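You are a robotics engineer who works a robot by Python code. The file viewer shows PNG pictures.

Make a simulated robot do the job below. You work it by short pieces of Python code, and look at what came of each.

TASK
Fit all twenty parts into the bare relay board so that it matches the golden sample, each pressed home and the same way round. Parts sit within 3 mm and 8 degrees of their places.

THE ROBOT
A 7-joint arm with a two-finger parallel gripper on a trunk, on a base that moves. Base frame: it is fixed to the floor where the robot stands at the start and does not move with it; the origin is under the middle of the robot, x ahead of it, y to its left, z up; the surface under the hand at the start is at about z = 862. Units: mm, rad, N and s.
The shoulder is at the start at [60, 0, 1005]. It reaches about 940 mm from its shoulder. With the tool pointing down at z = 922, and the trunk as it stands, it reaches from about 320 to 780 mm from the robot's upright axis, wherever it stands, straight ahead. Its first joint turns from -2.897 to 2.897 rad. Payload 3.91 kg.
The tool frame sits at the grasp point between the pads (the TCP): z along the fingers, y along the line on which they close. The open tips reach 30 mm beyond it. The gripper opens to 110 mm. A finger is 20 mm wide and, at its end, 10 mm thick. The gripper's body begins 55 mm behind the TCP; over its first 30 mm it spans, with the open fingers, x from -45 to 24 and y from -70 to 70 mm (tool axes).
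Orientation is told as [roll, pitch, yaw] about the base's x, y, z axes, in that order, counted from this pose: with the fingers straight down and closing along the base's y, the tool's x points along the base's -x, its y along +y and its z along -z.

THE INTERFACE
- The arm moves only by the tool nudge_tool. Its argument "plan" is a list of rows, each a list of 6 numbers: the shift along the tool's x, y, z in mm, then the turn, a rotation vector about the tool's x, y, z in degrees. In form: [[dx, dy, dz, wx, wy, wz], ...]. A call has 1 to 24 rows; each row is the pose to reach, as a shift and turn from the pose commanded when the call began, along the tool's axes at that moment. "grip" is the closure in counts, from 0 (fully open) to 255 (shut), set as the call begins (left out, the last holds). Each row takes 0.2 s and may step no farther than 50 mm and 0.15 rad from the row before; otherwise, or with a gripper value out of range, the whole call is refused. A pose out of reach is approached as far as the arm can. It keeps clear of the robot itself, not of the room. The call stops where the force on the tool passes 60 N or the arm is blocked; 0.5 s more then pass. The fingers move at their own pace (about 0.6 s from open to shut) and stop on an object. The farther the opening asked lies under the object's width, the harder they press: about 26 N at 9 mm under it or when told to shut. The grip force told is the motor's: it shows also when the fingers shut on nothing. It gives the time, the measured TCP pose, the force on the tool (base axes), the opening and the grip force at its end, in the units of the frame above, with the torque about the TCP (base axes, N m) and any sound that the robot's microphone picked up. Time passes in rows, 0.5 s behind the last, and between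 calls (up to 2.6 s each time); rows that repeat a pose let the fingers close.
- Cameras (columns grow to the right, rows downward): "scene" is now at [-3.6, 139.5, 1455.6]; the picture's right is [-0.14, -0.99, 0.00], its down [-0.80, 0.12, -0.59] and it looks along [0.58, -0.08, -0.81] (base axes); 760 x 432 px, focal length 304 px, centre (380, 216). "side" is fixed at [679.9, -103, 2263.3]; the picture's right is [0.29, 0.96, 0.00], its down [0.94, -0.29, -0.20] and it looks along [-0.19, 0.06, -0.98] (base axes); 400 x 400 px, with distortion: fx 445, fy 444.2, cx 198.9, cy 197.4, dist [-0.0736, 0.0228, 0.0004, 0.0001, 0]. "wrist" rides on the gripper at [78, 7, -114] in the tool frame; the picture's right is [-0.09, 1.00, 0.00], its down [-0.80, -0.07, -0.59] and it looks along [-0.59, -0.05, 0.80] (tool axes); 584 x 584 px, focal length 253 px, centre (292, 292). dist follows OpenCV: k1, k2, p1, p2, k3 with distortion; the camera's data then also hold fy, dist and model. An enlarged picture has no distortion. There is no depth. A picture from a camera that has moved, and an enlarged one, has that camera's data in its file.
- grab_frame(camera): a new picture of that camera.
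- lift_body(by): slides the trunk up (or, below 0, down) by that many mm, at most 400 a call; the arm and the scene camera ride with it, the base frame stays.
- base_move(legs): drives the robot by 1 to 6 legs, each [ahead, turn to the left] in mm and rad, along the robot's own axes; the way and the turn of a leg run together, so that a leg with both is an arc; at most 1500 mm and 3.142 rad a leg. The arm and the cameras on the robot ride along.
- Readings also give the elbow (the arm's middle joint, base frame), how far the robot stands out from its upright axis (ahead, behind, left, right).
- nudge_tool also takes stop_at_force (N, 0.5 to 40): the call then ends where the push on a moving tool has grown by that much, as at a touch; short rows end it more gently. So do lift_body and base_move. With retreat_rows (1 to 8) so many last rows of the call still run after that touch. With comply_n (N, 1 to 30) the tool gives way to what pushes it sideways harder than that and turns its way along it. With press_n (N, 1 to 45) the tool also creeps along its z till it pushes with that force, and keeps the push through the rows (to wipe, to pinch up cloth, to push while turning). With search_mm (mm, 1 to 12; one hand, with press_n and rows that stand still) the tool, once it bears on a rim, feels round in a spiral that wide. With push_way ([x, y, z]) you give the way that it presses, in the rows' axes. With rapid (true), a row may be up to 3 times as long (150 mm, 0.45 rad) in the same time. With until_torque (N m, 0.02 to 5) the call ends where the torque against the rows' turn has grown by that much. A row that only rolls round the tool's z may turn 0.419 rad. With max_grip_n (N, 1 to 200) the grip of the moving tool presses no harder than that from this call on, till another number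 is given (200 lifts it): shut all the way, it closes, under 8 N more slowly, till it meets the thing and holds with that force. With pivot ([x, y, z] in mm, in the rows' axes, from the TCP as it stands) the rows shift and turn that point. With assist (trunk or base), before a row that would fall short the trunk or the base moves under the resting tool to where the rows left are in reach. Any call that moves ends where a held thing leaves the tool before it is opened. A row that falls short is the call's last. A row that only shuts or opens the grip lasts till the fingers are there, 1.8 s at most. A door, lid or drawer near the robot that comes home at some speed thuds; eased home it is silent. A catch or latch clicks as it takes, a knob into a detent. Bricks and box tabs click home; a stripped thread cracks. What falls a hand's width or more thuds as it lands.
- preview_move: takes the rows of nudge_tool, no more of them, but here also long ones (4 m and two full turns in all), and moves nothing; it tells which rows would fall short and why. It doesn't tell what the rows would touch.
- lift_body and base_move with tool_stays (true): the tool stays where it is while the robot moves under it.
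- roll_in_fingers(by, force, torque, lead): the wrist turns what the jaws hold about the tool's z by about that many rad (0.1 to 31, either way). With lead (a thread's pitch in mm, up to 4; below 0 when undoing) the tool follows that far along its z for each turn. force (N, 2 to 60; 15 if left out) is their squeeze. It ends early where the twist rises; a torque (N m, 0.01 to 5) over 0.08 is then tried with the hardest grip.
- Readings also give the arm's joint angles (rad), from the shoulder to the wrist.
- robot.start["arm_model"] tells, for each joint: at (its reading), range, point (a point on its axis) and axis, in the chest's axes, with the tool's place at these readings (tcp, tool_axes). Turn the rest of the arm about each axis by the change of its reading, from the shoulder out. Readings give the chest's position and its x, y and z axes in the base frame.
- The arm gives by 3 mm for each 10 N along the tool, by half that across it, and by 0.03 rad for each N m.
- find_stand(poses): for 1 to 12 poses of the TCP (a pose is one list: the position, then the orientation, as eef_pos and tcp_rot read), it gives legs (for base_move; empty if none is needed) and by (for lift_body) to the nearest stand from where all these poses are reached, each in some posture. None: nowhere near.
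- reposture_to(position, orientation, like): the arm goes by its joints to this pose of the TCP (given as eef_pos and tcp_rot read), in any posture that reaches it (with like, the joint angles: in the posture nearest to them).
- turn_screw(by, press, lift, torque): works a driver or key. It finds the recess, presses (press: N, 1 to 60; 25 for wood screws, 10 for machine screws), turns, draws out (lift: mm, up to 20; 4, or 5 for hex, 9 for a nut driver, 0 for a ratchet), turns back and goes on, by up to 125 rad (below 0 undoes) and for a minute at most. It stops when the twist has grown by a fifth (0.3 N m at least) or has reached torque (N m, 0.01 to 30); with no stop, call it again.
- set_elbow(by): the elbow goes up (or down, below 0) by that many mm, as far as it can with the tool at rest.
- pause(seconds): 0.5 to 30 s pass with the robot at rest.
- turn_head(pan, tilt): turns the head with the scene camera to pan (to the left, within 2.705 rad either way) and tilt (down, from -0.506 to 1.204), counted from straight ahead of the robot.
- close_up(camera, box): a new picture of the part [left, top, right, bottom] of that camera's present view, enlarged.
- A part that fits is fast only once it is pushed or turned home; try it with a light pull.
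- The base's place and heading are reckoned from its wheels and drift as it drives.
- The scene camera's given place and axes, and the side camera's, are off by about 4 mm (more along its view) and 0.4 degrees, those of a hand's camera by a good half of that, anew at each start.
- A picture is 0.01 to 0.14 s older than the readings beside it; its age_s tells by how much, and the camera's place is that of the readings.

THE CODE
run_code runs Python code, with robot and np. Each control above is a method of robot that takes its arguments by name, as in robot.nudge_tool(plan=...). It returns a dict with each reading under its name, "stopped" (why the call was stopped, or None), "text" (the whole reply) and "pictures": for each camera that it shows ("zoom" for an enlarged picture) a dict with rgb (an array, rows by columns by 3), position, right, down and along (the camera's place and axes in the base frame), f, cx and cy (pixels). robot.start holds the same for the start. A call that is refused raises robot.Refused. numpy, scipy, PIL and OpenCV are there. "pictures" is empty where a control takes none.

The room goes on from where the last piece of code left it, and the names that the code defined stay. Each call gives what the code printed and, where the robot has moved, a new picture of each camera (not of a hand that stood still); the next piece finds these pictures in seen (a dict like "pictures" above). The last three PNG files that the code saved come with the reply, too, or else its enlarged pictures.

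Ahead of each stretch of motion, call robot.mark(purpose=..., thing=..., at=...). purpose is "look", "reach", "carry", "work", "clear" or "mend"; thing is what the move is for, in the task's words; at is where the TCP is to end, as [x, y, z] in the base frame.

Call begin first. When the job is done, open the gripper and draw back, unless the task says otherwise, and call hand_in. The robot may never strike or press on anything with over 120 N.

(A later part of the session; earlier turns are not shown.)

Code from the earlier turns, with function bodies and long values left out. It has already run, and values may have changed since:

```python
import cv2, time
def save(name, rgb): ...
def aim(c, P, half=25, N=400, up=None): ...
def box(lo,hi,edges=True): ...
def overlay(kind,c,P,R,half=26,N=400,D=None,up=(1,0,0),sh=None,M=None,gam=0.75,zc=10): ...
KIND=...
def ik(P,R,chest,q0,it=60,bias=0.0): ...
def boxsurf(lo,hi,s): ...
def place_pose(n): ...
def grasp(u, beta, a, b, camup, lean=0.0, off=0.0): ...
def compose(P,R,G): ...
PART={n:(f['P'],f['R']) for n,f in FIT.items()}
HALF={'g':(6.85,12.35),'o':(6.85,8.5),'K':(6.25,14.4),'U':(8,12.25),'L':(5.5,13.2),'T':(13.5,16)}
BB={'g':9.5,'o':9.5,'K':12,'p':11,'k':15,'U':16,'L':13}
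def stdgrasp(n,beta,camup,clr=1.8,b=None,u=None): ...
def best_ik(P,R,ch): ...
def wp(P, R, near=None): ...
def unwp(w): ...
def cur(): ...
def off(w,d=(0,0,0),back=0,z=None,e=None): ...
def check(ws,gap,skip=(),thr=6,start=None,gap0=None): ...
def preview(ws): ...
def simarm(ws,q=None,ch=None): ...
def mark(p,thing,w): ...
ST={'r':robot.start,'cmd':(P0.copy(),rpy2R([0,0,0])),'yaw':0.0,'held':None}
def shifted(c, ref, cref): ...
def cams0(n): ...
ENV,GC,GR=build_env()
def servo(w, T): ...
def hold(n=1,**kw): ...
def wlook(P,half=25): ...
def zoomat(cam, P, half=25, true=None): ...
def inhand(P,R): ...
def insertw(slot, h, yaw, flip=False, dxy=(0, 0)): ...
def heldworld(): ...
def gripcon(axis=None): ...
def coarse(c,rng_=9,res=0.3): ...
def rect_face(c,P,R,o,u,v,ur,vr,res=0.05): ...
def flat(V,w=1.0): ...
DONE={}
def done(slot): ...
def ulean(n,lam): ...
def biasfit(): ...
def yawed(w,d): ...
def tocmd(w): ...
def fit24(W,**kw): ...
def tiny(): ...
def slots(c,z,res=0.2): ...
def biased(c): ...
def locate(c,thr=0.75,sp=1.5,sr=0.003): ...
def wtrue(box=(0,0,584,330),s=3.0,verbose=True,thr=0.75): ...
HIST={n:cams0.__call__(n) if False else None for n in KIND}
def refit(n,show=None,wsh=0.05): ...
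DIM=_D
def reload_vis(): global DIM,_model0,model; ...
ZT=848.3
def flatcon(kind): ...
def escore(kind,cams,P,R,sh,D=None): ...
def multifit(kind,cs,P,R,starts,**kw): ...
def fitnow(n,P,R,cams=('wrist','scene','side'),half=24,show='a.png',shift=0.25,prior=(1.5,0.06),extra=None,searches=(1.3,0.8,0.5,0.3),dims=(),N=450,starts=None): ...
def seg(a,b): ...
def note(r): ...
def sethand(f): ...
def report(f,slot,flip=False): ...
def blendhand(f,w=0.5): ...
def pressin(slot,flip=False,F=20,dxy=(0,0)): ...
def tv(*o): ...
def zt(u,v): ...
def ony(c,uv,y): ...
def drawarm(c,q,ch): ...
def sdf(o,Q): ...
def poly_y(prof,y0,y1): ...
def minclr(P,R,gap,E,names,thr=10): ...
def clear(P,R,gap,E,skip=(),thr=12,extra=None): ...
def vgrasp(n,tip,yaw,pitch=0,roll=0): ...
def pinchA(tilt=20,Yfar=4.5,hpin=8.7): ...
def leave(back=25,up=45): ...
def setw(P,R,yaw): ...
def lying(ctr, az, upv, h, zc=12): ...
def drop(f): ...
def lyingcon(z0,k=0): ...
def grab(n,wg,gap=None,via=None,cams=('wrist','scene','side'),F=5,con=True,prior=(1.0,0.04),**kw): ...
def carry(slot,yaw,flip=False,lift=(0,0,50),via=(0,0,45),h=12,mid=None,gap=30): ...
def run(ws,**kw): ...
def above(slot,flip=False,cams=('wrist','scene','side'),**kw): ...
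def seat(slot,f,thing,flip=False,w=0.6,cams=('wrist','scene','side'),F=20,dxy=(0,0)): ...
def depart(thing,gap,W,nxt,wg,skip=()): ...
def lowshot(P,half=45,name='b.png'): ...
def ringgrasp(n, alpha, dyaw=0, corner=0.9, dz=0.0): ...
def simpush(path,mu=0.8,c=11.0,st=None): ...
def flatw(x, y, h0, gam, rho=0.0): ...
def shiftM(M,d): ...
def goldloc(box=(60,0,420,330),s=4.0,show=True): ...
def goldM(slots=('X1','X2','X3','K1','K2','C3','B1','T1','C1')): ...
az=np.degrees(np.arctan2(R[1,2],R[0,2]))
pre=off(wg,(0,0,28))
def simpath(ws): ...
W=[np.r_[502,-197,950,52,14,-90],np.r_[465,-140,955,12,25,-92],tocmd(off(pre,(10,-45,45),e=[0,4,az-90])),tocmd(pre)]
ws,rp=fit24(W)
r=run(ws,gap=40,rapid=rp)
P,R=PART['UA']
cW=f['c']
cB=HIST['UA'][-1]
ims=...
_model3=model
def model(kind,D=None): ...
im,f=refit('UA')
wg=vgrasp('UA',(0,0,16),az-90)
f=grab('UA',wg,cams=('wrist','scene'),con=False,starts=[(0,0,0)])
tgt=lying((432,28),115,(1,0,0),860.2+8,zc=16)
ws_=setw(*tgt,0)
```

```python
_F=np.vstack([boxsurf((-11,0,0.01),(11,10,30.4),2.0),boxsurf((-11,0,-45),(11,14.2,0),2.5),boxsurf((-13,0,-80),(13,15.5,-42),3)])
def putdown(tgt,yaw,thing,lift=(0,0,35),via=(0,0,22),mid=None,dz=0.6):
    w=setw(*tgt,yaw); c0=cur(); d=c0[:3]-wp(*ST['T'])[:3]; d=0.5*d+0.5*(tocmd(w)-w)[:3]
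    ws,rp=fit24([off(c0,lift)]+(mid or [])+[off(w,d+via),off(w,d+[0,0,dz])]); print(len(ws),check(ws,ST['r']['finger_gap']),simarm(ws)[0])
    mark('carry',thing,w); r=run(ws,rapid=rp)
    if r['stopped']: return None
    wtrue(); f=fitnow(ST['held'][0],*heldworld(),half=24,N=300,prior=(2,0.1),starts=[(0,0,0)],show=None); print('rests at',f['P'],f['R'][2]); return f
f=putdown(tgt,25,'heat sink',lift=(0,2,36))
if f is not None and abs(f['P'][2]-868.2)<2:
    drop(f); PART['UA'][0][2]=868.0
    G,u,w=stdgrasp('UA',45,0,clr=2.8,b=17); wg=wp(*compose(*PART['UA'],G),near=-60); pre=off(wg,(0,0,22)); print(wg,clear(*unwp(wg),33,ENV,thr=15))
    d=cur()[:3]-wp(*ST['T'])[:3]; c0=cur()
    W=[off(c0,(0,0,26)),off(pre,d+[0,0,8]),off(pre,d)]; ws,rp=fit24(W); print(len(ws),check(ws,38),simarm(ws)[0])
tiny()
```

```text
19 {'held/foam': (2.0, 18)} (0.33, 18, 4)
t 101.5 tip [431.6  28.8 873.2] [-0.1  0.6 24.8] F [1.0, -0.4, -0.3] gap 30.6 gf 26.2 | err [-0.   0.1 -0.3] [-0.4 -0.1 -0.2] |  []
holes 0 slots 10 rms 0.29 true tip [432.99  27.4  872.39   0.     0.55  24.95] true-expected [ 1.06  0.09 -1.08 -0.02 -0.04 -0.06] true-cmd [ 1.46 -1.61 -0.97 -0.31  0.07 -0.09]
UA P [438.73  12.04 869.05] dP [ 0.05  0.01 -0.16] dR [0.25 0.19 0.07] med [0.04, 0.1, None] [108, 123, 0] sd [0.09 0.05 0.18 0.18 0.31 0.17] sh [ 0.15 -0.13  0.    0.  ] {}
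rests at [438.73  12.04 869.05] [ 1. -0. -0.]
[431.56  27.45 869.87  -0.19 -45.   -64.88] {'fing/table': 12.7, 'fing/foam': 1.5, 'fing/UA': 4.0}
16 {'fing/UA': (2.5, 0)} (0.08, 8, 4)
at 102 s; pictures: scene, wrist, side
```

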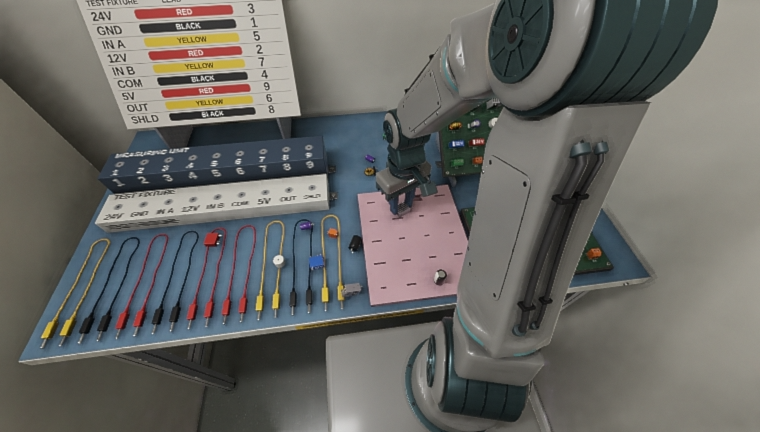

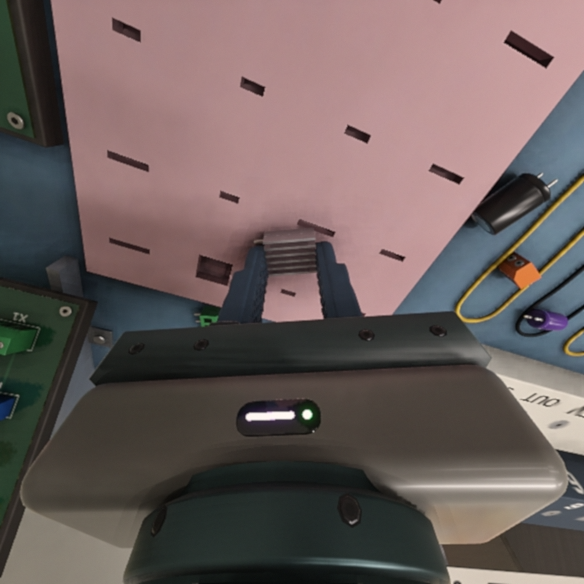

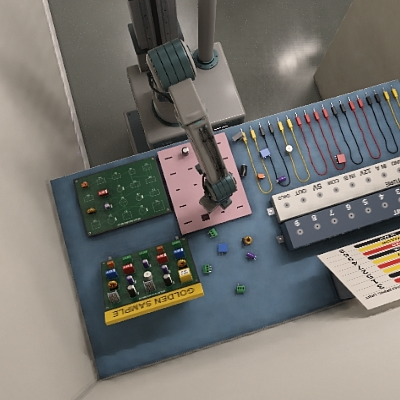

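```python
r=depart('heat sink',38,W,'heat sink',wg); HIST['UA']=[]
f=fitnow('UA',*PART['UA'],half=26,N=330,prior=(2,0.1),extra=lyingcon(860.1+8),starts=[(0,0,0)],show='b.png'); PART['UA']=(f['P'],f['R'])
G,u,w=stdgrasp('UA',45,0,clr=2.8,b=17); wg=wp(*compose(*PART['UA'],G),near=-60)
f=grab('UA',wg,starts=[(0,0,0)])
ws,rp=carry('U2',0,lift=(0,0,55),via=(-25,10,50),gap=26)
```

```text
16 False {'fing/UA': (2.5, 0)} (0.08, 8, 4)
t 102.3 tip [431.7  28.8 873.1] [-0.1  0.6 24.8] F [-0.4, 0.9, -0.1] gap 38.1 gf 0.0 | err [ 0.1  0.  -0.3] [-0.4 -0.1 -0.2] |  ['mean force: [-0.19, -0.04, -0.19]']
t 106.0 tip [430.4  30.4 894. ] [ -0.2 -45.1 -64.7] F [-0.8, -0.7, -0.4] gap 38.1 gf 0.0 | err [0.2 1.4 1.2] [-0.1 -0.   0.1] |  []
holes 0 slots 10 rms 0.27 true tip [432.47  31.72 890.91  -0.22 -45.07 -64.92] true-expected [-0.35  0.34  0.1  -0.    0.02  0.06] true-cmd [ 2.28  2.11 -2.39 -0.03 -0.06 -0.04]
UA P [438.88  11.73 867.91] dP [ 0.14 -0.31 -0.09] dR [0.35 0.   0.12] med [0.03, 0.15, 0.13] [493, 110, 309] sd [0.05 0.12 0.06 0.05 0.11 0.1 ] sh [ 0.12 -0.   -0.14  0.03] {}
t 107.8 tip [429.8  24.2 873.1] [ -0.1 -44.7 -65. ] F [0.3, 0.4, 0.0] gap 38.1 gf 0.1 | err [ 0.5 -0.8  0.8] [-0.1  0.  -0.2] |  []
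t 108.4 tip [429.9  24.4 872.7] [ -0.1 -44.7 -65. ] F [-0.8, 0.3, -0.1] gap 23.5 gf 26.1 | err [ 0.4 -0.3  0.1] [-0.1  0.  -0.2] |  ['mean force: [0.06, 0.08, 0.05]']
holes 0 slots 7 rms 0.15 true tip [431.85  26.33 870.1    0.07 -44.65 -65.03] true-expected [-0.55  0.9   0.04 -0.   -0.01 -0.07] true-cmd [ 2.27  1.63 -2.47  0.03 -0.03 -0.16]
UA P [438.35  11.61 868.23] dP [-0.52 -0.12  0.33] dR [-0.28 -0.09 -0.04] med [0.04, 0.09, 0.11] [437, 91, 253] sd [0.05 0.13 0.06 0.05 0.13 0.11] sh [-0.03  0.04  0.    0.2 ] {}
in hand [-10.13  -0.33  42.63] [-0.28 -0.09 -0.04]
to [ 393.86 -361.66  892.59   -0.06   45.32   -0.12] 19 False {'held/board': (4.7, 18)} ((0.13, 3, 4), array([ 0.5 ,  0.85, -0.22,  1.34, -0.31,  1.6 , -0.6 ])) at home: {'fing/board': 8.0}
at 108 s; pictures: scene, wrist, side, b.png, a.png
```

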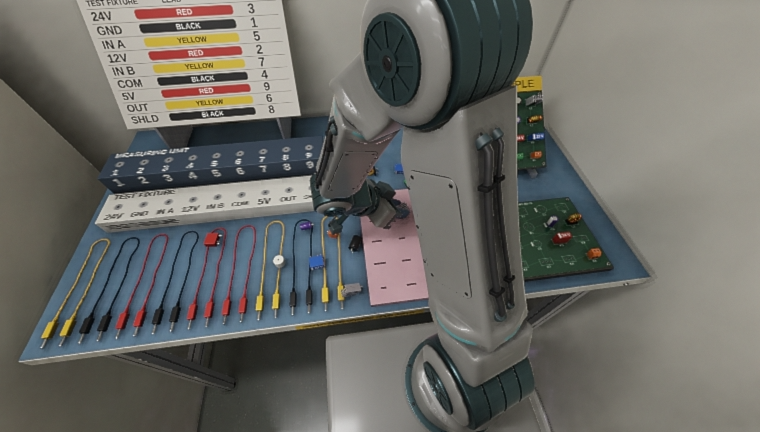

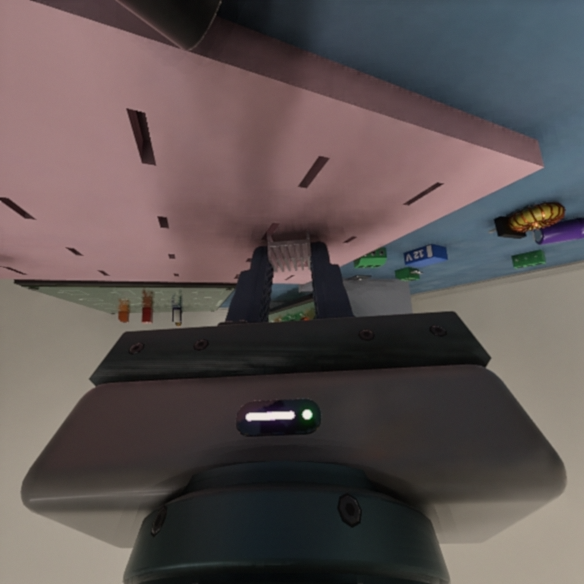

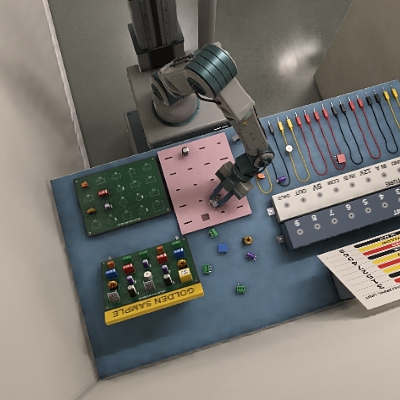

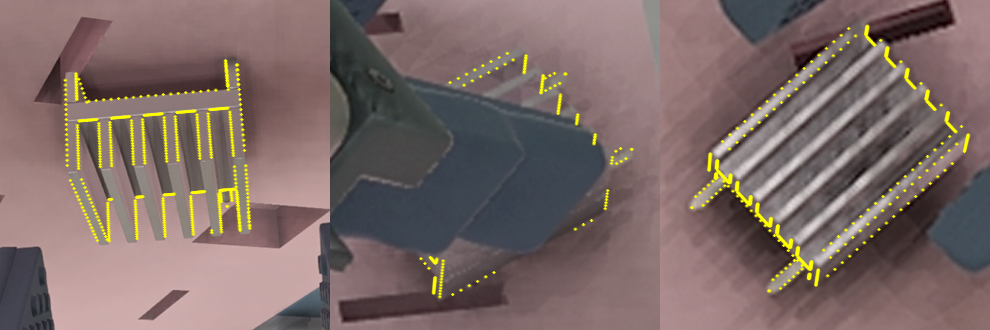

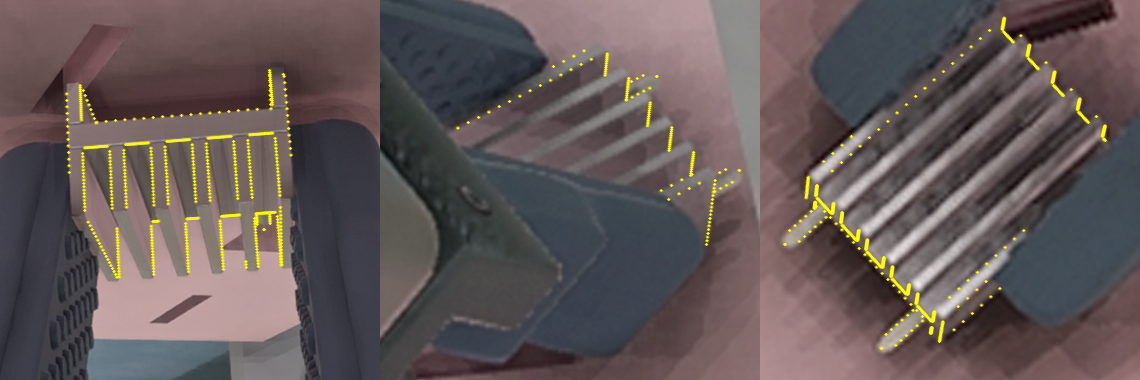

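```python
mark('carry','heat sink',insertw('U2',0,0))
r=run(ws,rapid=rp)
f=above('U2')
print(f)
```

```text
,
        [110.  , 124.74, 135.92],
        [110.08, 124.6 , 135.79],
        ...,
        [113.25, 126.03, 136.7 ],
        [113.47, 126.01, 136.4 ],
        [113.48, 125.9 , 136.25]],

       [[109.82, 124.73, 136.  ],
        [109.8 , 124.64, 135.68],
        [110.1 , 124.61, 135.58],
        ...,
        [113.19, 125.98, 136.65],
        [113.54, 125.95, 136.31],
        [113.48, 125.79, 136.05]]], shape=(560, 560, 3), dtype=float32)}, {'position': array([   3.75,  135.98, 1449.54]), 'right': array([-0.42, -0.8 ,  0.43]), 'down': array([-0.78,  0.08, -0.62]), 'along': array([ 0.46, -0.59, -0.66]), 'f': np.float64(3659.495132618722), 'cx': 130.0, 'cy': 130.0, 'rgb': array([[[150, 147, 143],
        [149, 147, 143],
        [149, 147, 143],
        ...,
        [ 39,  53,  62],
        [ 39,  53,  62],
        [ 39,  52,  62]],

       [[150, 147, 143],
        [149, 147, 143],
        [150, 147, 143],
        ...,
        [ 40,  54,  63],
        [ 40,  54,  63],
        [ 40,  53,  62]],

       [[149, 147, 143],
        [150, 147, 143],
        [150, 147, 143],
        ...,
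        [ 40,  53,  62],
        [ 41,  54,  63],
        [ 41,  54,  63]],

       ...,

       [[137, 135, 129],
        [136, 134, 128],
        [137, 134, 128],
        ...,
        [ 54,  74,  86],
        [ 55,  74,  85],
        [ 54,  74,  84]],

       [[137, 135, 130],
        [136, 134, 128],
        [136, 134, 128],
        ...,
        [ 54,  74,  86],
        [ 55,  75,  86],
        [ 55,  75,  86]],

       [[137, 135, 130],
        [136, 134, 128],
        [136, 134, 128],
        ...,
        [ 55,  75,  87],
        [ 55,  75,  87],
        [ 55,  75,  87]]], shape=(260, 260, 3), dtype=uint8), 'name': 'scene', 'occ': [(array([[  0.  ,  -1.  ,  -0.  ,  11.45],
       [ -0.  ,  -0.  ,  -1.  , -55.  ],
       [ -1.  ,  -0.  ,  -0.  , -10.5 ],
       [  1.  ,  -0.  ,  -0.  , -10.5 ],
       [ -0.  ,  -0.  ,   1.  , -30.5 ],
       [ -0.  ,   1.  ,  -0.  , -24.75]]), array([ 414.3 , -364.26,  914.46]), array([[-0.7 ,  0.01, -0.71],
       [ 0.01,  1.  ,  0.  ],
       [ 0.71, -0.  , -0.7 ]])), (array([[  0.  ,  -1.  ,  -0.  , -24.75],
       [ -0.  ,  -0.  ,  -1.  , -55.  ],
       [ -1.  ,  -0.  ,  -0.  , -10.5 ],
       [  1.  ,  -0.  ,  -0.  , -10.5 ],
       [ -0.  ,  -0.  ,   1.  , -30.5 ],
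       [ -0.  ,   1.  ,  -0.  ,  11.45]]), array([ 414.3 , -364.26,  914.46]), array([[-0.7 ,  0.01, -0.71],
       [ 0.01,  1.  ,  0.  ],
       [ 0.71, -0.  , -0.7 ]])), (array([[  -0.,   -0.,   -1., -110.],
       [   0.,   -1.,   -0.,  -60.],
       [   1.,   -0.,   -0.,  -25.],
       [  -1.,   -0.,   -0.,  -25.],
       [  -0.,    1.,    0.,  -60.],
       [  -0.,    0.,    1.,   54.]]), array([ 414.3 , -364.26,  914.46]), array([[-0.7 ,  0.01, -0.71],
       [ 0.01,  1.  ,  0.  ],
       [ 0.71, -0.  , -0.7 ]]))], 'g': array([[[196.92, 195.28, 192.65],
        [196.82, 195.28, 192.65],
        [196.84, 195.28, 192.65],
        ...,
        [103.59, 119.37, 128.76],
        [103.59, 119.3 , 128.68],
        [103.6 , 119.04, 128.57]],

       [[196.92, 195.29, 192.66],
        [196.89, 195.28, 192.66],
        [196.98, 195.27, 192.65],
        ...,
        [103.97, 119.57, 128.87],
        [104.12, 119.59, 128.89],
        [104.19, 119.44, 128.8 ]],

       [[196.84, 195.36, 192.74],
        [196.91, 195.28, 192.69],
        [197.03, 195.16, 192.64],
        ...,
        [104.38, 119.47, 128.75],
        [104.9 , 119.86, 129.11],
        [105.16, 120.01, 129.25]],

       ...,

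       [[188.42, 186.96, 183.09],
        [188.34, 186.82, 182.85],
        [188.31, 186.82, 182.66],
        ...,
        [120.33, 139.64, 149.99],
        [120.6 , 139.75, 149.66],
        [120.47, 139.72, 149.37]],

       [[188.32, 186.94, 183.08],
        [188.16, 186.76, 182.75],
        [188.05, 186.65, 182.49],
        ...,
        [120.08, 139.8 , 150.18],
        [120.83, 140.25, 150.23],
        [120.95, 140.36, 150.15]],

       [[188.3 , 186.94, 183.14],
        [188.12, 186.76, 182.77],
        [187.97, 186.61, 182.47],
        ...,
        [120.21, 140.02, 150.45],
        [120.95, 140.46, 150.63],
        [121.09, 140.56, 150.63]]], shape=(260, 260, 3), dtype=float32)}, {'position': array([ 685.07, -104.25, 2264.05]), 'right': array([ 0.24,  0.94, -0.23]), 'down': array([ 0.95, -0.28, -0.15]), 'along': array([-0.21, -0.18, -0.96]), 'f': np.float64(6191.172970498978), 'cx': 130.0, 'cy': 130.0, 'rgb': array([[[ 51,  64,  51],
        [ 50,  64,  50],
        [ 50,  64,  50],
        ...,
        [ 65,  62,  57],
        [ 82,  79,  75],
        [ 92,  90,  86]],

       [[ 52,  64,  51],
        [ 50,  64,  50],
        [ 49,  63,  49],
        ...,
        [ 64,  61,  56],
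        [ 82,  79,  74],
        [ 92,  89,  85]],

       [[ 52,  64,  51],
        [ 50,  63,  49],
        [ 48,  62,  48],
        ...,
        [ 61,  58,  53],
        [ 79,  76,  72],
        [ 90,  87,  84]],

       ...,

       [[ 47,  50,  48],
        [ 47,  50,  48],
        [ 46,  49,  47],
        ...,
        [100,  94,  85],
        [100,  93,  85],
        [101,  93,  85]],

       [[ 47,  50,  48],
        [ 47,  50,  48],
        [ 46,  49,  47],
        ...,
        [100,  93,  84],
        [100,  93,  84],
        [100,  94,  84]],

       [[ 47,  51,  48],
        [ 46,  50,  47],
        [ 44,  48,  45],
        ...,
        [100,  93,  84],
        [100,  93,  84],
        [100,  94,  84]]], shape=(260, 260, 3), dtype=uint8), 'name': 'side', 'occ': [(array([[  0.  ,  -1.  ,  -0.  ,  11.45],
       [ -0.  ,  -0.  ,  -1.  , -55.  ],
       [ -1.  ,  -0.  ,  -0.  , -10.5 ],
       [  1.  ,  -0.  ,  -0.  , -10.5 ],
       [ -0.  ,  -0.  ,   1.  , -30.5 ],
       [ -0.  ,   1.  ,  -0.  , -24.75]]), array([ 414.3 , -364.26,  914.46]), array([[-0.7 ,  0.01, -0.71],
       [ 0.01,  1.  ,  0.  ],
       [ 0.71, -0.  , -0.7 ]])), (array([[  0.  ,  -1.  ,  -0.  , -24.75],
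       [ -0.  ,  -0.  ,  -1.  , -55.  ],
       [ -1.  ,  -0.  ,  -0.  , -10.5 ],
       [  1.  ,  -0.  ,  -0.  , -10.5 ],
       [ -0.  ,  -0.  ,   1.  , -30.5 ],
       [ -0.  ,   1.  ,  -0.  ,  11.45]]), array([ 414.3 , -364.26,  914.46]), array([[-0.7 ,  0.01, -0.71],
       [ 0.01,  1.  ,  0.  ],
       [ 0.71, -0.  , -0.7 ]])), (array([[  -0.,   -0.,   -1., -110.],
       [   0.,   -1.,   -0.,  -60.],
       [   1.,   -0.,   -0.,  -25.],
       [  -1.,   -0.,   -0.,  -25.],
       [  -0.,    1.,    0.,  -60.],
       [  -0.,    0.,    1.,   54.]]), array([ 414.3 , -364.26,  914.46]), array([[-0.7 ,  0.01, -0.71],
       [ 0.01,  1.  ,  0.  ],
       [ 0.71, -0.  , -0.7 ]]))], 'g': array([[[116.55, 130.22, 116.26],
        [115.97, 130.09, 115.82],
        [115.22, 129.61, 115.18],
        ...,
        [132.02, 128.79, 123.84],
        [144.36, 141.74, 137.61],
        [150.22, 147.85, 144.13]],

       [[116.67, 130.1 , 116.12],
        [115.92, 129.86, 115.56],
        [114.97, 129.26, 114.8 ],
        ...,
        [131.03, 127.77, 122.76],
        [143.71, 141.03, 136.88],
        [149.72, 147.23, 143.55]],

       [[116.76, 129.75, 115.73],
        [115.8 , 129.28, 114.9 ],
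        [114.6 , 128.6 , 113.99],
        ...,
        [128.31, 124.96, 119.95],
        [141.78, 139.02, 135.  ],
        [148.21, 145.61, 142.13]],

       ...,

       [[112.07, 115.46, 113.2 ],
        [111.87, 115.26, 113.01],
        [111.35, 114.7 , 112.5 ],
        ...,
        [162.01, 156.6 , 149.41],
        [162.01, 156.45, 149.37],
        [162.1 , 156.42, 149.32]],

       [[112.19, 115.8 , 113.32],
        [111.82, 115.44, 112.95],
        [110.94, 114.52, 112.08],
        ...,
        [161.88, 156.37, 148.91],
        [161.78, 156.31, 148.8 ],
        [161.82, 156.42, 148.79]],

       [[112.04, 115.96, 113.18],
        [111.52, 115.44, 112.66],
        [110.44, 114.27, 111.59],
        ...,
        [161.81, 156.23, 148.71],
        [161.73, 156.29, 148.61],
        [161.73, 156.48, 148.6 ]]], shape=(260, 260, 3), dtype=float32)}]}
at 113 s; pictures: scene, wrist, side, a.png
```

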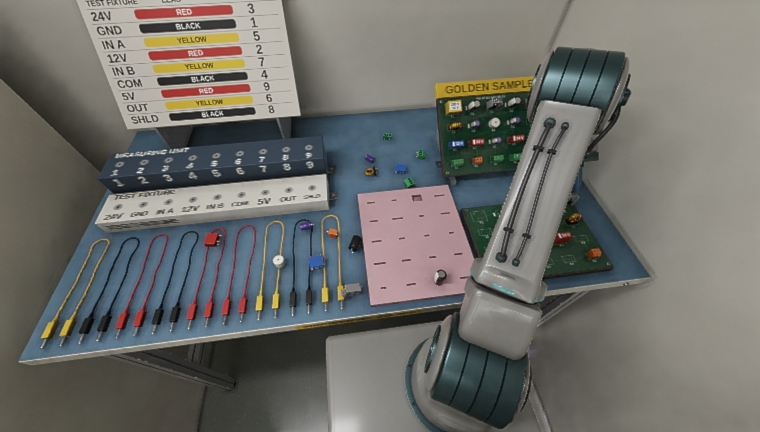

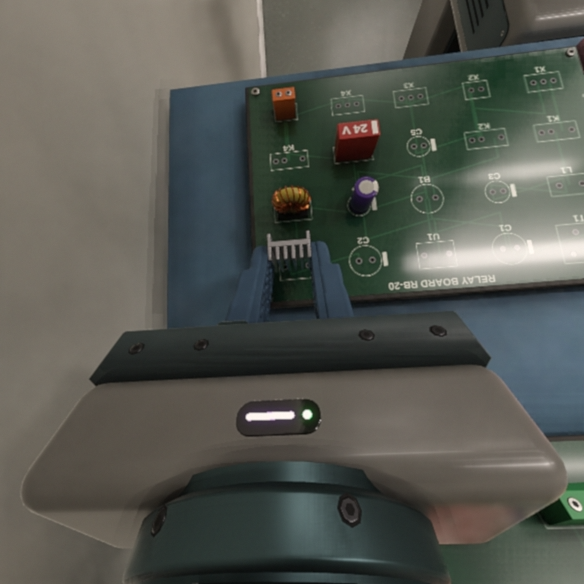

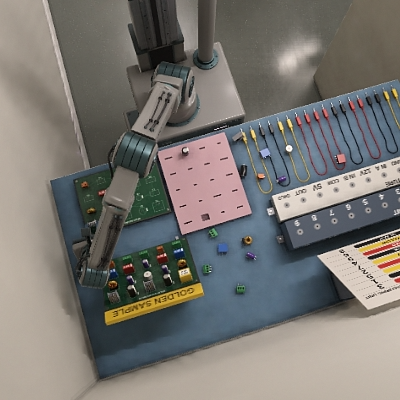

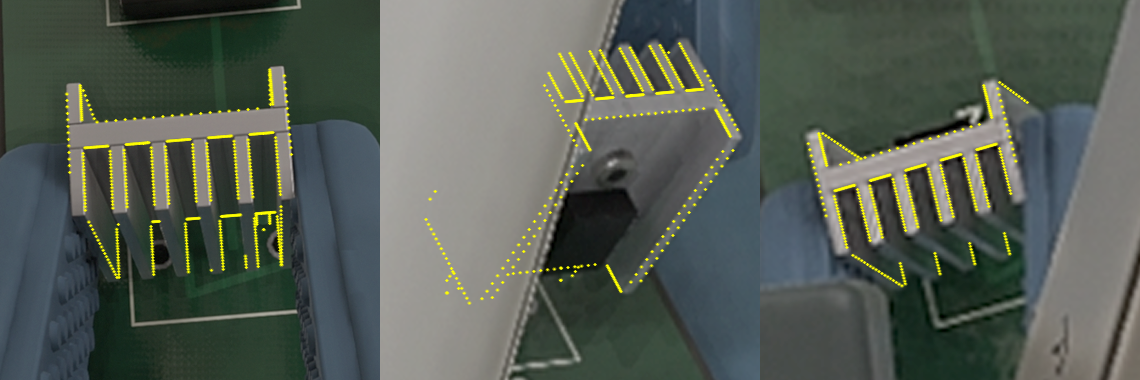

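```python
import inspect,types
names=[k for k,v in globals().items() if isinstance(v,types.FunctionType)]
miss=[]
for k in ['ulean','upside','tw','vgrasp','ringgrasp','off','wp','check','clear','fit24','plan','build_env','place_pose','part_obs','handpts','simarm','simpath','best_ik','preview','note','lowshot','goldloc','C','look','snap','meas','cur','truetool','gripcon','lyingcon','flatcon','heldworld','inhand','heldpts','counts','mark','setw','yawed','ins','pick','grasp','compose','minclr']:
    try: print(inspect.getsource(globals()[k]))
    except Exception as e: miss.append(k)
print(miss)
```

```text
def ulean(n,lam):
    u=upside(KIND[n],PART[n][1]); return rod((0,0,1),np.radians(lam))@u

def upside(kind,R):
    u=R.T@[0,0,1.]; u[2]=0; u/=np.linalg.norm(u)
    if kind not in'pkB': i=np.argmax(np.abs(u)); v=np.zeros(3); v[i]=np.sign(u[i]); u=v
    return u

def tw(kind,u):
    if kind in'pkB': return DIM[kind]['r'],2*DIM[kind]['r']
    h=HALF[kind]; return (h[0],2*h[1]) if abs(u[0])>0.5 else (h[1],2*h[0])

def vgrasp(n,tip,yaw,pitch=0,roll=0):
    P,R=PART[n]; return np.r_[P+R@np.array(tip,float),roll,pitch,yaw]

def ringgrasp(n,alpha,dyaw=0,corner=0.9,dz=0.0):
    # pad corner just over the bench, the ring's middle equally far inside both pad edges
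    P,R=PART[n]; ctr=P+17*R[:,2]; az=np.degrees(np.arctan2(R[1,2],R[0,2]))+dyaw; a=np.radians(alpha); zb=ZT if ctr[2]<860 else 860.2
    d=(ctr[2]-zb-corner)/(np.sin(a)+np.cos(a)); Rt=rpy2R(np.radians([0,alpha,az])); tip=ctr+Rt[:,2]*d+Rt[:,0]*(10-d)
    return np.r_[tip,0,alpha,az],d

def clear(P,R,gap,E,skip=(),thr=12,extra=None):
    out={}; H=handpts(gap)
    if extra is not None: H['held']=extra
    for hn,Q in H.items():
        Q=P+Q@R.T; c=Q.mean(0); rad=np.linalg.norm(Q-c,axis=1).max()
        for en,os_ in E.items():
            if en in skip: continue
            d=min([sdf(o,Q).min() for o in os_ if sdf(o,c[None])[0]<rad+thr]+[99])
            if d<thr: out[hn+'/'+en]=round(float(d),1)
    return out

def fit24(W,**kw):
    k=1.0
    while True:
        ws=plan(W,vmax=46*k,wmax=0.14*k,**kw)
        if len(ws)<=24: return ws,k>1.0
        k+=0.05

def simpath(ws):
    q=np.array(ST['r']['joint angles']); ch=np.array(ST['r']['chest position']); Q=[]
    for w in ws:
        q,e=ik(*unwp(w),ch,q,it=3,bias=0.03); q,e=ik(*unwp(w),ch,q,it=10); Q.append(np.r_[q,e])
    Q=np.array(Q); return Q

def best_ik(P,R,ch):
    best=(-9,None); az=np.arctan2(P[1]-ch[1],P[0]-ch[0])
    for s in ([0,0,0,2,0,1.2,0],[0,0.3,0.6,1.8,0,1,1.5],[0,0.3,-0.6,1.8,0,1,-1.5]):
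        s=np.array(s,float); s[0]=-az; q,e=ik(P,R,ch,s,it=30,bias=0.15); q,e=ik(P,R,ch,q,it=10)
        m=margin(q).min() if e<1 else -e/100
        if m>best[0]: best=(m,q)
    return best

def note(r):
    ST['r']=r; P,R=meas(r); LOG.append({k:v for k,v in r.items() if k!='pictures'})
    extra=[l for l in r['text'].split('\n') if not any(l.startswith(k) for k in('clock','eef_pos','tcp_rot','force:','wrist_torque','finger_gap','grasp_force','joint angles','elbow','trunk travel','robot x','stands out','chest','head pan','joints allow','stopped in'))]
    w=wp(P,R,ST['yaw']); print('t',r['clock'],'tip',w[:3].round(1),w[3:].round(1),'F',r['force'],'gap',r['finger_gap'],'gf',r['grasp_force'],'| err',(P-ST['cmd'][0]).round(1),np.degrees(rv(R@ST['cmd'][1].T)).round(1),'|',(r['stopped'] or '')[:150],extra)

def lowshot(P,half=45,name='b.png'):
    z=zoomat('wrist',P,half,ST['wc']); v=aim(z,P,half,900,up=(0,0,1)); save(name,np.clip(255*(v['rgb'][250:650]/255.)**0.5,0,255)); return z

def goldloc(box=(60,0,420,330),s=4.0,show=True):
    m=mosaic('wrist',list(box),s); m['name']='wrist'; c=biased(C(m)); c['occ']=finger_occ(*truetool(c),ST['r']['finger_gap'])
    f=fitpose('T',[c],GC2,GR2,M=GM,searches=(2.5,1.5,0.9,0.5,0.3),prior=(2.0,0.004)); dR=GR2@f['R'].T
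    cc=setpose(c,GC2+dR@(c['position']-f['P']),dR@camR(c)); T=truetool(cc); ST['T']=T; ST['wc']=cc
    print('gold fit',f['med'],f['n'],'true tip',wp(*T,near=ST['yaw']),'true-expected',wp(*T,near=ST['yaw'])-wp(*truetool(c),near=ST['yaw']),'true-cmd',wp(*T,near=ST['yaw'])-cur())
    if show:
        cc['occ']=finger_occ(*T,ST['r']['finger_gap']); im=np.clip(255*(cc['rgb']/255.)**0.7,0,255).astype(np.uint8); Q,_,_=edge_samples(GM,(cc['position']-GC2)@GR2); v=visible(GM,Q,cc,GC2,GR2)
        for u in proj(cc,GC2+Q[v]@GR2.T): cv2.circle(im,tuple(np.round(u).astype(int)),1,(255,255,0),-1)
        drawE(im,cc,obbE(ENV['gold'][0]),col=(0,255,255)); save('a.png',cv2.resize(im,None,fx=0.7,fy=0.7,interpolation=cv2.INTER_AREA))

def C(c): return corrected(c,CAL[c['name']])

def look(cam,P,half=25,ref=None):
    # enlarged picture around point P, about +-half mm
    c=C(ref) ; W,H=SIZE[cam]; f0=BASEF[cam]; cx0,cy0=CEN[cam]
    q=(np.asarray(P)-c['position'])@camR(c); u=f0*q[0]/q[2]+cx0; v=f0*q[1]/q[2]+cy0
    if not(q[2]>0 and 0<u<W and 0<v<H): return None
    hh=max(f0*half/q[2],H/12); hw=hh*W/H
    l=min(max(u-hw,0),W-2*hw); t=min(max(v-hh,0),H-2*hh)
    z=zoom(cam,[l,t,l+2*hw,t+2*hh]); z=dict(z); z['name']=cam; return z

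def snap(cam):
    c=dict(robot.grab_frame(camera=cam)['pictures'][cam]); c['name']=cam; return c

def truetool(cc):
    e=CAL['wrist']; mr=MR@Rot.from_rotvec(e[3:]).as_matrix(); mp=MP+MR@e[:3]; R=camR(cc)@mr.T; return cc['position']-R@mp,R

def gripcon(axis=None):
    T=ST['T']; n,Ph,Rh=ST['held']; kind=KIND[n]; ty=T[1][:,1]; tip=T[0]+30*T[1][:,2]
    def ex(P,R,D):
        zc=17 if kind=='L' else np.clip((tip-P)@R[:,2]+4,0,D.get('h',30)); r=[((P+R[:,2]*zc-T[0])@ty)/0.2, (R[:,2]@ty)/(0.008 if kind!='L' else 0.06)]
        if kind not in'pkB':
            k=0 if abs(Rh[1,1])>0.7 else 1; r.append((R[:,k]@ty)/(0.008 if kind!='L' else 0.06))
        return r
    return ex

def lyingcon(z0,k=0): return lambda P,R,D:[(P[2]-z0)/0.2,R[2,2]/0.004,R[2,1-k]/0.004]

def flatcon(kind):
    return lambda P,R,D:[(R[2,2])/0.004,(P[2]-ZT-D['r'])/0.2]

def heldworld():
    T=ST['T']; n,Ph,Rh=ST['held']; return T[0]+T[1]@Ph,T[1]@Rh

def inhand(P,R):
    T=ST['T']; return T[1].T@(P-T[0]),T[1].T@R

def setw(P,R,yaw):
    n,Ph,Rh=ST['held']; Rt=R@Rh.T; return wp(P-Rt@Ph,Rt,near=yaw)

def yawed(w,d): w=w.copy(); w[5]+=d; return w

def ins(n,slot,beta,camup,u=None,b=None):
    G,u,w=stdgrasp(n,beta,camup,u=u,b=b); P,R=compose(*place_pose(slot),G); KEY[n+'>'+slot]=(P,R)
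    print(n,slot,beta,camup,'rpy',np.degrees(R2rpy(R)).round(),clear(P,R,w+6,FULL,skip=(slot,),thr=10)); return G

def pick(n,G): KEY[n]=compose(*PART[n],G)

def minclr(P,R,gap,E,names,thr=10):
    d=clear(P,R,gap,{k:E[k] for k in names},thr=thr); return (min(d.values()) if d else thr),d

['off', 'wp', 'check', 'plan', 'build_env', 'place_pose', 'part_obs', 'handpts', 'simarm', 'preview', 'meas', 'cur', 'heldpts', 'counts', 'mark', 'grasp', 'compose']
at 113 s; pictures: none, as the robot has not moved
```

```python
report(f,'U2'); print(heldworld()[0],place_pose('U2')[0])
f=seat('U2',f,'heat sink',w=0.8)
```

```text
U2 offset [-1.15 -2.59 12.82] tilt/yaw [-0.34  0.1  -0.24] pin tips [-1.16 -2.63  5.82]
[ 391.01 -364.54  877.34] [ 392.  -362.   864.5]
t 116.5 tip [ 392.1 -360.9  880.2] [-0.5 45.4 -0.1] F [1.4, -2.2, 0.1] gap 23.5 gf 25.8 | err [ 0.5 -0.3  8.6] [-0.6  0.2  0. ] | stopped in row 14: the force on the tool changed by as much as was asked; the commanded pose now lies on the row's line, as far along as the tool got ['heard: snap']
holes 25 slots 0 rms 0.64 true tip [ 394.52 -361.32  879.55   -0.37   45.48   -0.13] true-expected [ 0.34  0.5  -0.47  0.    0.05 -0.01] true-cmd [ 2.06 -0.97 -0.66 -0.74  0.27 -0.59]
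UA P [ 392.92 -361.74  864.11] dP [0.43 0.02 0.66] dR [ 0.05 -1.   -0.12] med [0.04, 0.05, 0.1] [449, 240, 329] sd [0.06 0.02 0.15 0.05 0.11 0.1 ] sh [ 0.   -0.16 -0.06 -0.04] {}
U2 offset [ 0.92  0.26 -0.39] tilt/yaw [-0.28 -0.87  0.23] pin tips [ 1.03  0.23 -7.39]
at 116 s; pictures: scene, wrist, side, a.png
```

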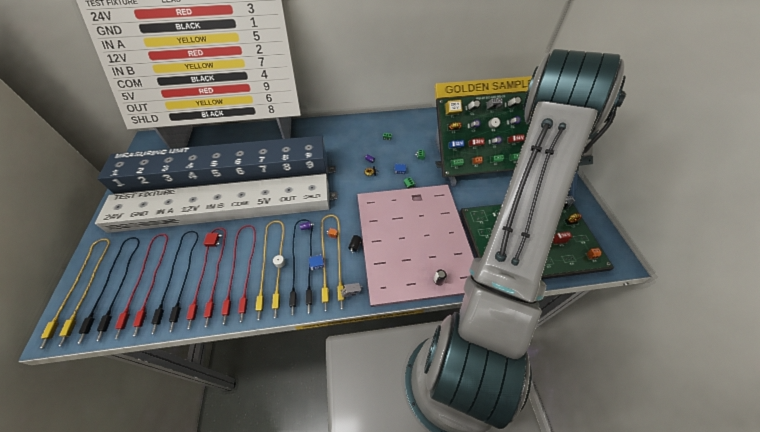

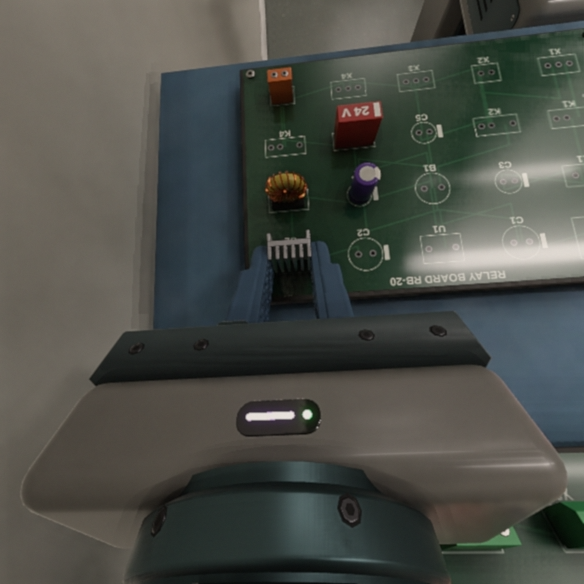

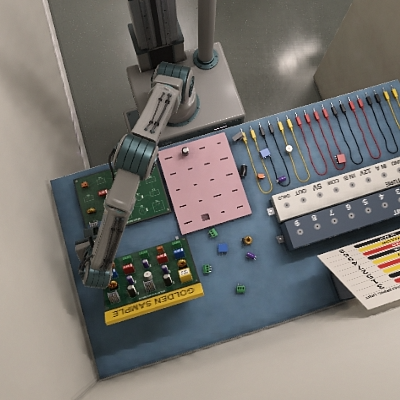

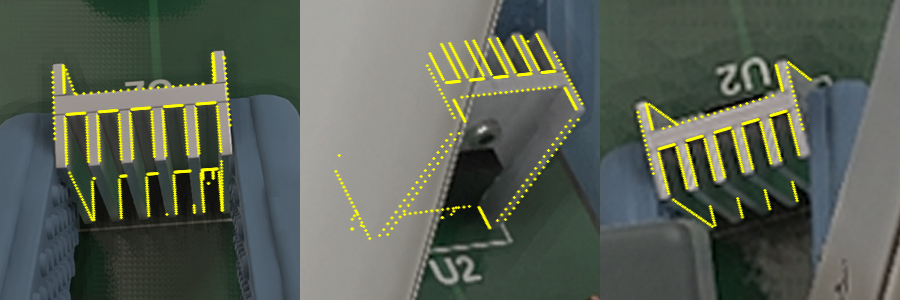

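```python
done('U2'); BIAS=biasfit()[0]; print(BIAS, DONE)
for n,(P,R) in PART.items():
    if n in DONE.values(): continue
    print(n,KIND[n],P.round(1),'X',R[:,0].round(2),'Y',R[:,1].round(2),'Z',R[:,2].round(2))
print(DIM); print(BB,HALF); print(list(ENV)); print(ST['r']['joint angles'],cur())
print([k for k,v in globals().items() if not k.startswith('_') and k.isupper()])
G,u,w=stdgrasp('kB',45,1,clr=2.8); print(G,u,w)
```

```text
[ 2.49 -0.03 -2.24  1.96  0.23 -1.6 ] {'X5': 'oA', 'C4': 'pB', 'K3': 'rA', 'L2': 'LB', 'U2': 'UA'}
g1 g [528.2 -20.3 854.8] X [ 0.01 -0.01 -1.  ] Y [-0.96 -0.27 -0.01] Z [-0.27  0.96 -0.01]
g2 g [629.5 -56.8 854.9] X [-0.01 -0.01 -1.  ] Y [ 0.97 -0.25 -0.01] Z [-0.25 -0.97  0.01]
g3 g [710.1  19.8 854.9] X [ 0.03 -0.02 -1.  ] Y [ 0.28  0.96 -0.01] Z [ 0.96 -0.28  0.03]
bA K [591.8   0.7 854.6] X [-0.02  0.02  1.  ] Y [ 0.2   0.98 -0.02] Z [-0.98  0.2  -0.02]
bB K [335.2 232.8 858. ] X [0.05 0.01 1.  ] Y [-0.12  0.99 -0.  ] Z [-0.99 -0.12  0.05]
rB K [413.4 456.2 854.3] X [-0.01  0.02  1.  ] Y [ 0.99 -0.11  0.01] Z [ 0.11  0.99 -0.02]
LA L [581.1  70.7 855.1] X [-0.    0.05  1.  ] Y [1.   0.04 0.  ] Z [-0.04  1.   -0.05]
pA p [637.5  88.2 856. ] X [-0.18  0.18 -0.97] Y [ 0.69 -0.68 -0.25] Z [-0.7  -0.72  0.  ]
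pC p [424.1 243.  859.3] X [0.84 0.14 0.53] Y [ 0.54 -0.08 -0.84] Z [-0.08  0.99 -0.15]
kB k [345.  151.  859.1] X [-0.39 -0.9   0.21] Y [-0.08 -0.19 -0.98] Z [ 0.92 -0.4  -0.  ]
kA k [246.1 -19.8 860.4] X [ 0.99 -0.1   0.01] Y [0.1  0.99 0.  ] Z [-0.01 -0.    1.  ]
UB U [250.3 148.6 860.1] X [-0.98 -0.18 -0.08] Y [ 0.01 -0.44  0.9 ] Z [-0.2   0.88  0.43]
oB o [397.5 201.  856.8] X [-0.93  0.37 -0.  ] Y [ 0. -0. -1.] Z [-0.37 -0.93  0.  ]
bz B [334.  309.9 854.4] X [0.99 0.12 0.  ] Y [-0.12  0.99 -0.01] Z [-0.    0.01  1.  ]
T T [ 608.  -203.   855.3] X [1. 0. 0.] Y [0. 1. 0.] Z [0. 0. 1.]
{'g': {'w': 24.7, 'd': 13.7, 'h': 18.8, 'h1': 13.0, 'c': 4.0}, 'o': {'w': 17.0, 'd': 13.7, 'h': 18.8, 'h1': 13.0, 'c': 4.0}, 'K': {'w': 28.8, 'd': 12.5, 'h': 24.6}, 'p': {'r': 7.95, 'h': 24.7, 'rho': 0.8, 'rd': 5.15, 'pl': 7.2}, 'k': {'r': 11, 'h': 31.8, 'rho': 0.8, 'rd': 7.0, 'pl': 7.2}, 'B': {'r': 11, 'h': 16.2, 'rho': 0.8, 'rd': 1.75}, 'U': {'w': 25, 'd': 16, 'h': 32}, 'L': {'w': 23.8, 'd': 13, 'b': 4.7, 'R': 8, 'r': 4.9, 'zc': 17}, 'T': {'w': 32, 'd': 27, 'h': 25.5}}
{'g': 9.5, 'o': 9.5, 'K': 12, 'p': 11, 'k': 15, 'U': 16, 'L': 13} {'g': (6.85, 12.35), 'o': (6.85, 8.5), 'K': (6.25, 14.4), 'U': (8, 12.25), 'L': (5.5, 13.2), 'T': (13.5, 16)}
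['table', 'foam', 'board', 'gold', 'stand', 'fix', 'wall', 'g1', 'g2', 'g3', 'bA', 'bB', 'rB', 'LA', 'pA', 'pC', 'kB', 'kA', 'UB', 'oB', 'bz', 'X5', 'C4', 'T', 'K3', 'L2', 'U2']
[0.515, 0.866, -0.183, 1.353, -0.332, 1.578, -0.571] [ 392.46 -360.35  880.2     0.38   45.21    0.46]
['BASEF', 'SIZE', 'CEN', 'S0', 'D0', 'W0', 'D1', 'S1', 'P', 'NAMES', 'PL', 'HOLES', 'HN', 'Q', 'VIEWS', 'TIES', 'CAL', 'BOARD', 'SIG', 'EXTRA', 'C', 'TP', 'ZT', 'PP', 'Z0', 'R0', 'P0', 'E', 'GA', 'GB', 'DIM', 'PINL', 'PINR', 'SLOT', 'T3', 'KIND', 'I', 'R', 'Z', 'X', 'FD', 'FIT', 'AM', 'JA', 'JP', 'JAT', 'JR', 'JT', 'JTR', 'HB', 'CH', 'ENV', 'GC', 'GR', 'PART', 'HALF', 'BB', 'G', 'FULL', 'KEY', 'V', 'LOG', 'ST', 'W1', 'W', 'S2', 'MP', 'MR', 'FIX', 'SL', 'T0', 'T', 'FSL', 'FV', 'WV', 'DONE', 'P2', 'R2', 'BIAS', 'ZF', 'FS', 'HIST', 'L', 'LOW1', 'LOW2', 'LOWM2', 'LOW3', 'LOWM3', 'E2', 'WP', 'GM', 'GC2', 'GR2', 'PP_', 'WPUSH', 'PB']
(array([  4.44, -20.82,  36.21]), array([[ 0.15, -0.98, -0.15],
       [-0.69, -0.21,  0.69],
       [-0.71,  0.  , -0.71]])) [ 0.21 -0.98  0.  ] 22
at 116 s; pictures: none, as the robot has not moved
```

```python
def fingerpts(gap,hw=11,ext=0.5,th=10.5,L=30):
    out=[]
    for s in(1,-1): out.append(boxsurf(np.array([-hw,gap/2 if s>0 else -gap/2-th,30+ext-L]),np.array([hw,gap/2+th if s>0 else -gap/2,30+ext]),0.7))
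    return np.vstack(out)
def fclr(P,R,gaps,names):
    d={}
    for g in gaps:
        Q=P+fingerpts(g)@R.T
        for n in names: d[n]=min(d.get(n,99),min(sdf(o,Q).min() for o in ENV[n]))
    return d
for beta in(35,45):
  for b in(9,12,15):
    best=[]
    for lam in(-20,-16,-12,-8,0,8,12,16,20):
        u=ulean('kB',lam)
        for dep in np.arange(8,-3,-0.5):
            a=-dep+11*np.cos(np.radians(beta))
            G=grasp(u,beta,a,b,1); d=fclr(*compose(*PART['kB'],G),(21,25),('table','foam'))
            if min(d.values())>0.3: best.append((lam,dep)); break
    print(beta,b,best)
P=PART['kB'][0]+16*PART['kB'][1][:,2]
ims=[]
for cam in('scene','side'):
    z=zoomat(cam,P,45); c=aim(z,P,45,500); ims.append(overlay('k',c,*PART['kB'],half=42,N=500))
save('a.png',np.hstack(ims))
```

```text
35 9 [(-20, np.float64(1.5)), (-16, np.float64(3.0)), (-12, np.float64(2.5)), (-8, np.float64(1.0)), (0, np.float64(-2.0))]
35 12 [(-20, np.float64(1.5)), (-16, np.float64(3.0)), (-12, np.float64(2.0)), (-8, np.float64(1.0)), (0, np.float64(-2.0))]
35 15 [(-20, np.float64(1.5)), (-16, np.float64(3.0)), (-12, np.float64(2.0)), (-8, np.float64(0.5)), (0, np.float64(-2.0))]
45 9 [(-20, np.float64(1.5)), (-16, np.float64(3.0)), (-12, np.float64(2.0)), (-8, np.float64(1.0)), (0, np.float64(-2.0))]
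45 12 [(-20, np.float64(1.5)), (-16, np.float64(3.0)), (-12, np.float64(2.0)), (-8, np.float64(0.5)), (0, np.float64(-2.0))]
45 15 [(-20, np.float64(1.5)), (-16, np.float64(3.0)), (-12, np.float64(1.5)), (-8, np.float64(0.5)), (0, np.float64(-2.0))]
at 116 s; pictures: a.png
```

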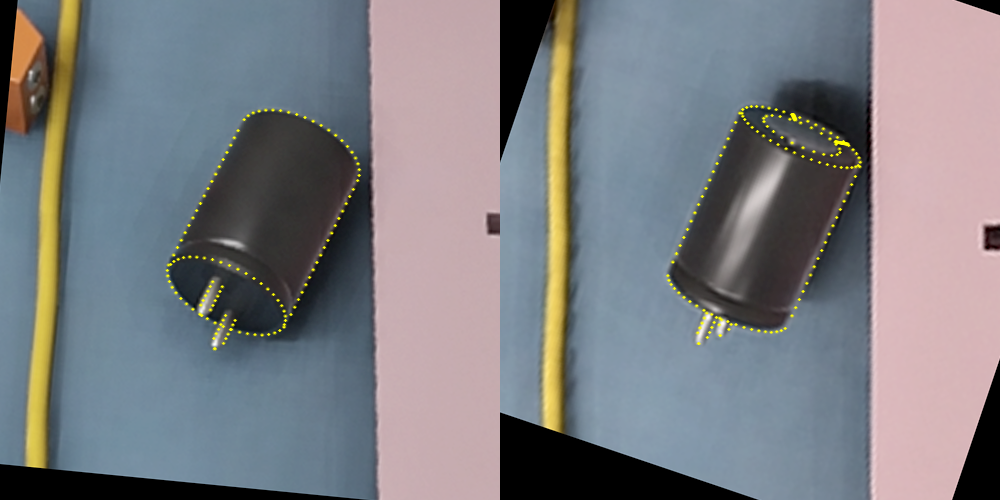

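```python
ch=np.array(ST['r']['chest position'])
for beta in(30,35,40,45):
  for camup in(1,0):
    u=ulean('kB',-15); G=grasp(u,beta,-2.8+11*np.cos(np.radians(beta)),13,camup if camup else -1) if False else grasp(u,beta,-2.8+11*np.cos(np.radians(beta)),13,camup)
    Pg,Rg=compose(*PART['kB'],G); Pi,Ri=compose(*place_pose('C1'),G)
    print(beta,camup,'grasp',wp(Pg,Rg).round(),clear(Pg,Rg,25,ENV,skip=('kB',),thr=8),round(best_ik(Pg,Rg,ch)[0],2),'| ins',wp(Pi,Ri).round(),clear(Pi,Ri,28,ENV,thr=14),round(best_ik(Pi,Ri,ch)[0],2))
```

```text
30 1 grasp [358. 147. 866. -28.  57. -48.] {'body/foam': 7.7, 'fing/table': 1.3, 'fing/foam': 0.9} 0.51 | ins [ 392. -213.  878.    0.  -30.   87.] {'fing/board': 7.2} 0.6
30 0 grasp [358. 147. 866.  28. -57. 132.] {'cam/table': -7.9, 'cam/foam': -5.8, 'fing/table': 1.3, 'fing/foam': 0.9} 0.51 | ins [ 392. -213.  878.    0.   30.  -93.] {'fing/board': 7.2} 0.6
35 1 grasp [358. 147. 865. -25.  52. -44.] {'fing/table': 1.3, 'fing/foam': 0.7} 0.56 | ins [ 392. -212.  878.    0.  -35.   87.] {'fing/board': 6.4} 0.64
35 0 grasp [358. 147. 865.  25. -52. 136.] {'cam/table': 5.2, 'cam/foam': -0.5, 'fing/table': 1.3, 'fing/foam': 0.7} 0.55 | ins [ 392. -212.  878.    0.   35.  -93.] {'fing/board': 6.4} 0.64
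40 1 grasp [357. 147. 864. -23.  48. -41.] {'fing/table': 1.3, 'fing/foam': 0.7} 0.61 | ins [ 392. -212.  878.    0.  -40.   87.] {'fing/board': 5.6} 0.67
40 0 grasp [357. 147. 864.  23. -48. 139.] {'fing/table': 1.3, 'fing/foam': 0.7} 0.6 | ins [ 392. -212.  878.    0.   40.  -93.] {'fing/board': 5.6} 0.67
45 1 grasp [357. 147. 864. -21.  43. -38.] {'fing/table': 1.3, 'fing/foam': 0.7} 0.65 | ins [ 392. -211.  878.    0.  -45.   87.] {'cam/L2': 8.5, 'cam/U2': 0.8, 'fing/board': 4.9} 0.71
45 0 grasp [357. 147. 864.  21. -43. 142.] {'fing/table': 1.3, 'fing/foam': 0.7} 0.62 | ins [ 392. -211.  878.    0.   45.  -93.] {'fing/board': 4.9} 0.71
at 116 s; pictures: none, as the robot has not moved
```

```python
def kBgrasp(dep=2.8,lam=-15,beta=39,b=13):
    G=grasp(ulean('kB',lam),beta,-dep+11*np.cos(np.radians(beta)),b,1); return wp(*compose(*PART['kB'],G),near=-40)
wg=kBgrasp(); c=cur(); a=off(c,(0,0,12),back=22)
W=[a,off(a,(-5,25,35)),tocmd(off(wg,(5,-25,62))),tocmd(off(wg,(0,0,24)))]
ws,rp=fit24(W); print(len(ws),rp,check(ws,30),simarm(ws))
```

```text
15 False {'fing/U2': (0.8, 0)} ((0.32, 2, 6), array([-0.23,  0.62, -0.  ,  1.89,  0.34,  1.51,  0.58]))
at 116 s; pictures: none, as the robot has not moved
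```

```python
r=depart('heat sink',32,W,'black capacitor',wg)
im,f=refit('kB'); save('a.png',im)
```

```text
15 False {'fing/U2': (1.8, 0)} (0.32, 2, 6)
t 117.0 tip [ 392.1 -361.2  879.8] [ 0.3 45.3  0.4] F [0.6, 0.5, 0.4] gap 31.6 gf 0.1 | err [-0.3 -0.8 -0.4] [-0.   0.1 -0. ] |  ['mean force: [0.63, -0.87, 0.02]']
t 120.4 tip [356.6 145.4 885.6] [-23.7  48.6 -42.1] F [-0.2, 0.2, -0.1] gap 31.6 gf 0.2 | err [ 2.  -0.9 -2.9] [-0.3  0.3 -0.2] |  []
  (resync position)
holes 0 slots 6 rms 0.26 true tip [358.34 146.71 885.02 -23.55  48.61 -42.15] true-expected [ 0.15  0.03  0.38 -0.06 -0.05 -0.12] true-cmd [ 1.65  1.31 -0.55 -0.48 -0.05 -0.7 ]
kB P [345.01 151.07 858.61] dP [ 0.    0.08 -0.46] dR [ 0.4  -0.48 -0.05] med [0.13, 0.11, 0.15, 0.08, 0.07] sh [ 0.    0.01  0.13  0.15  0.12 -0.2  -0.18  0.03  0.02 -0.12]
at 120 s; pictures: scene, wrist, side, a.png
```

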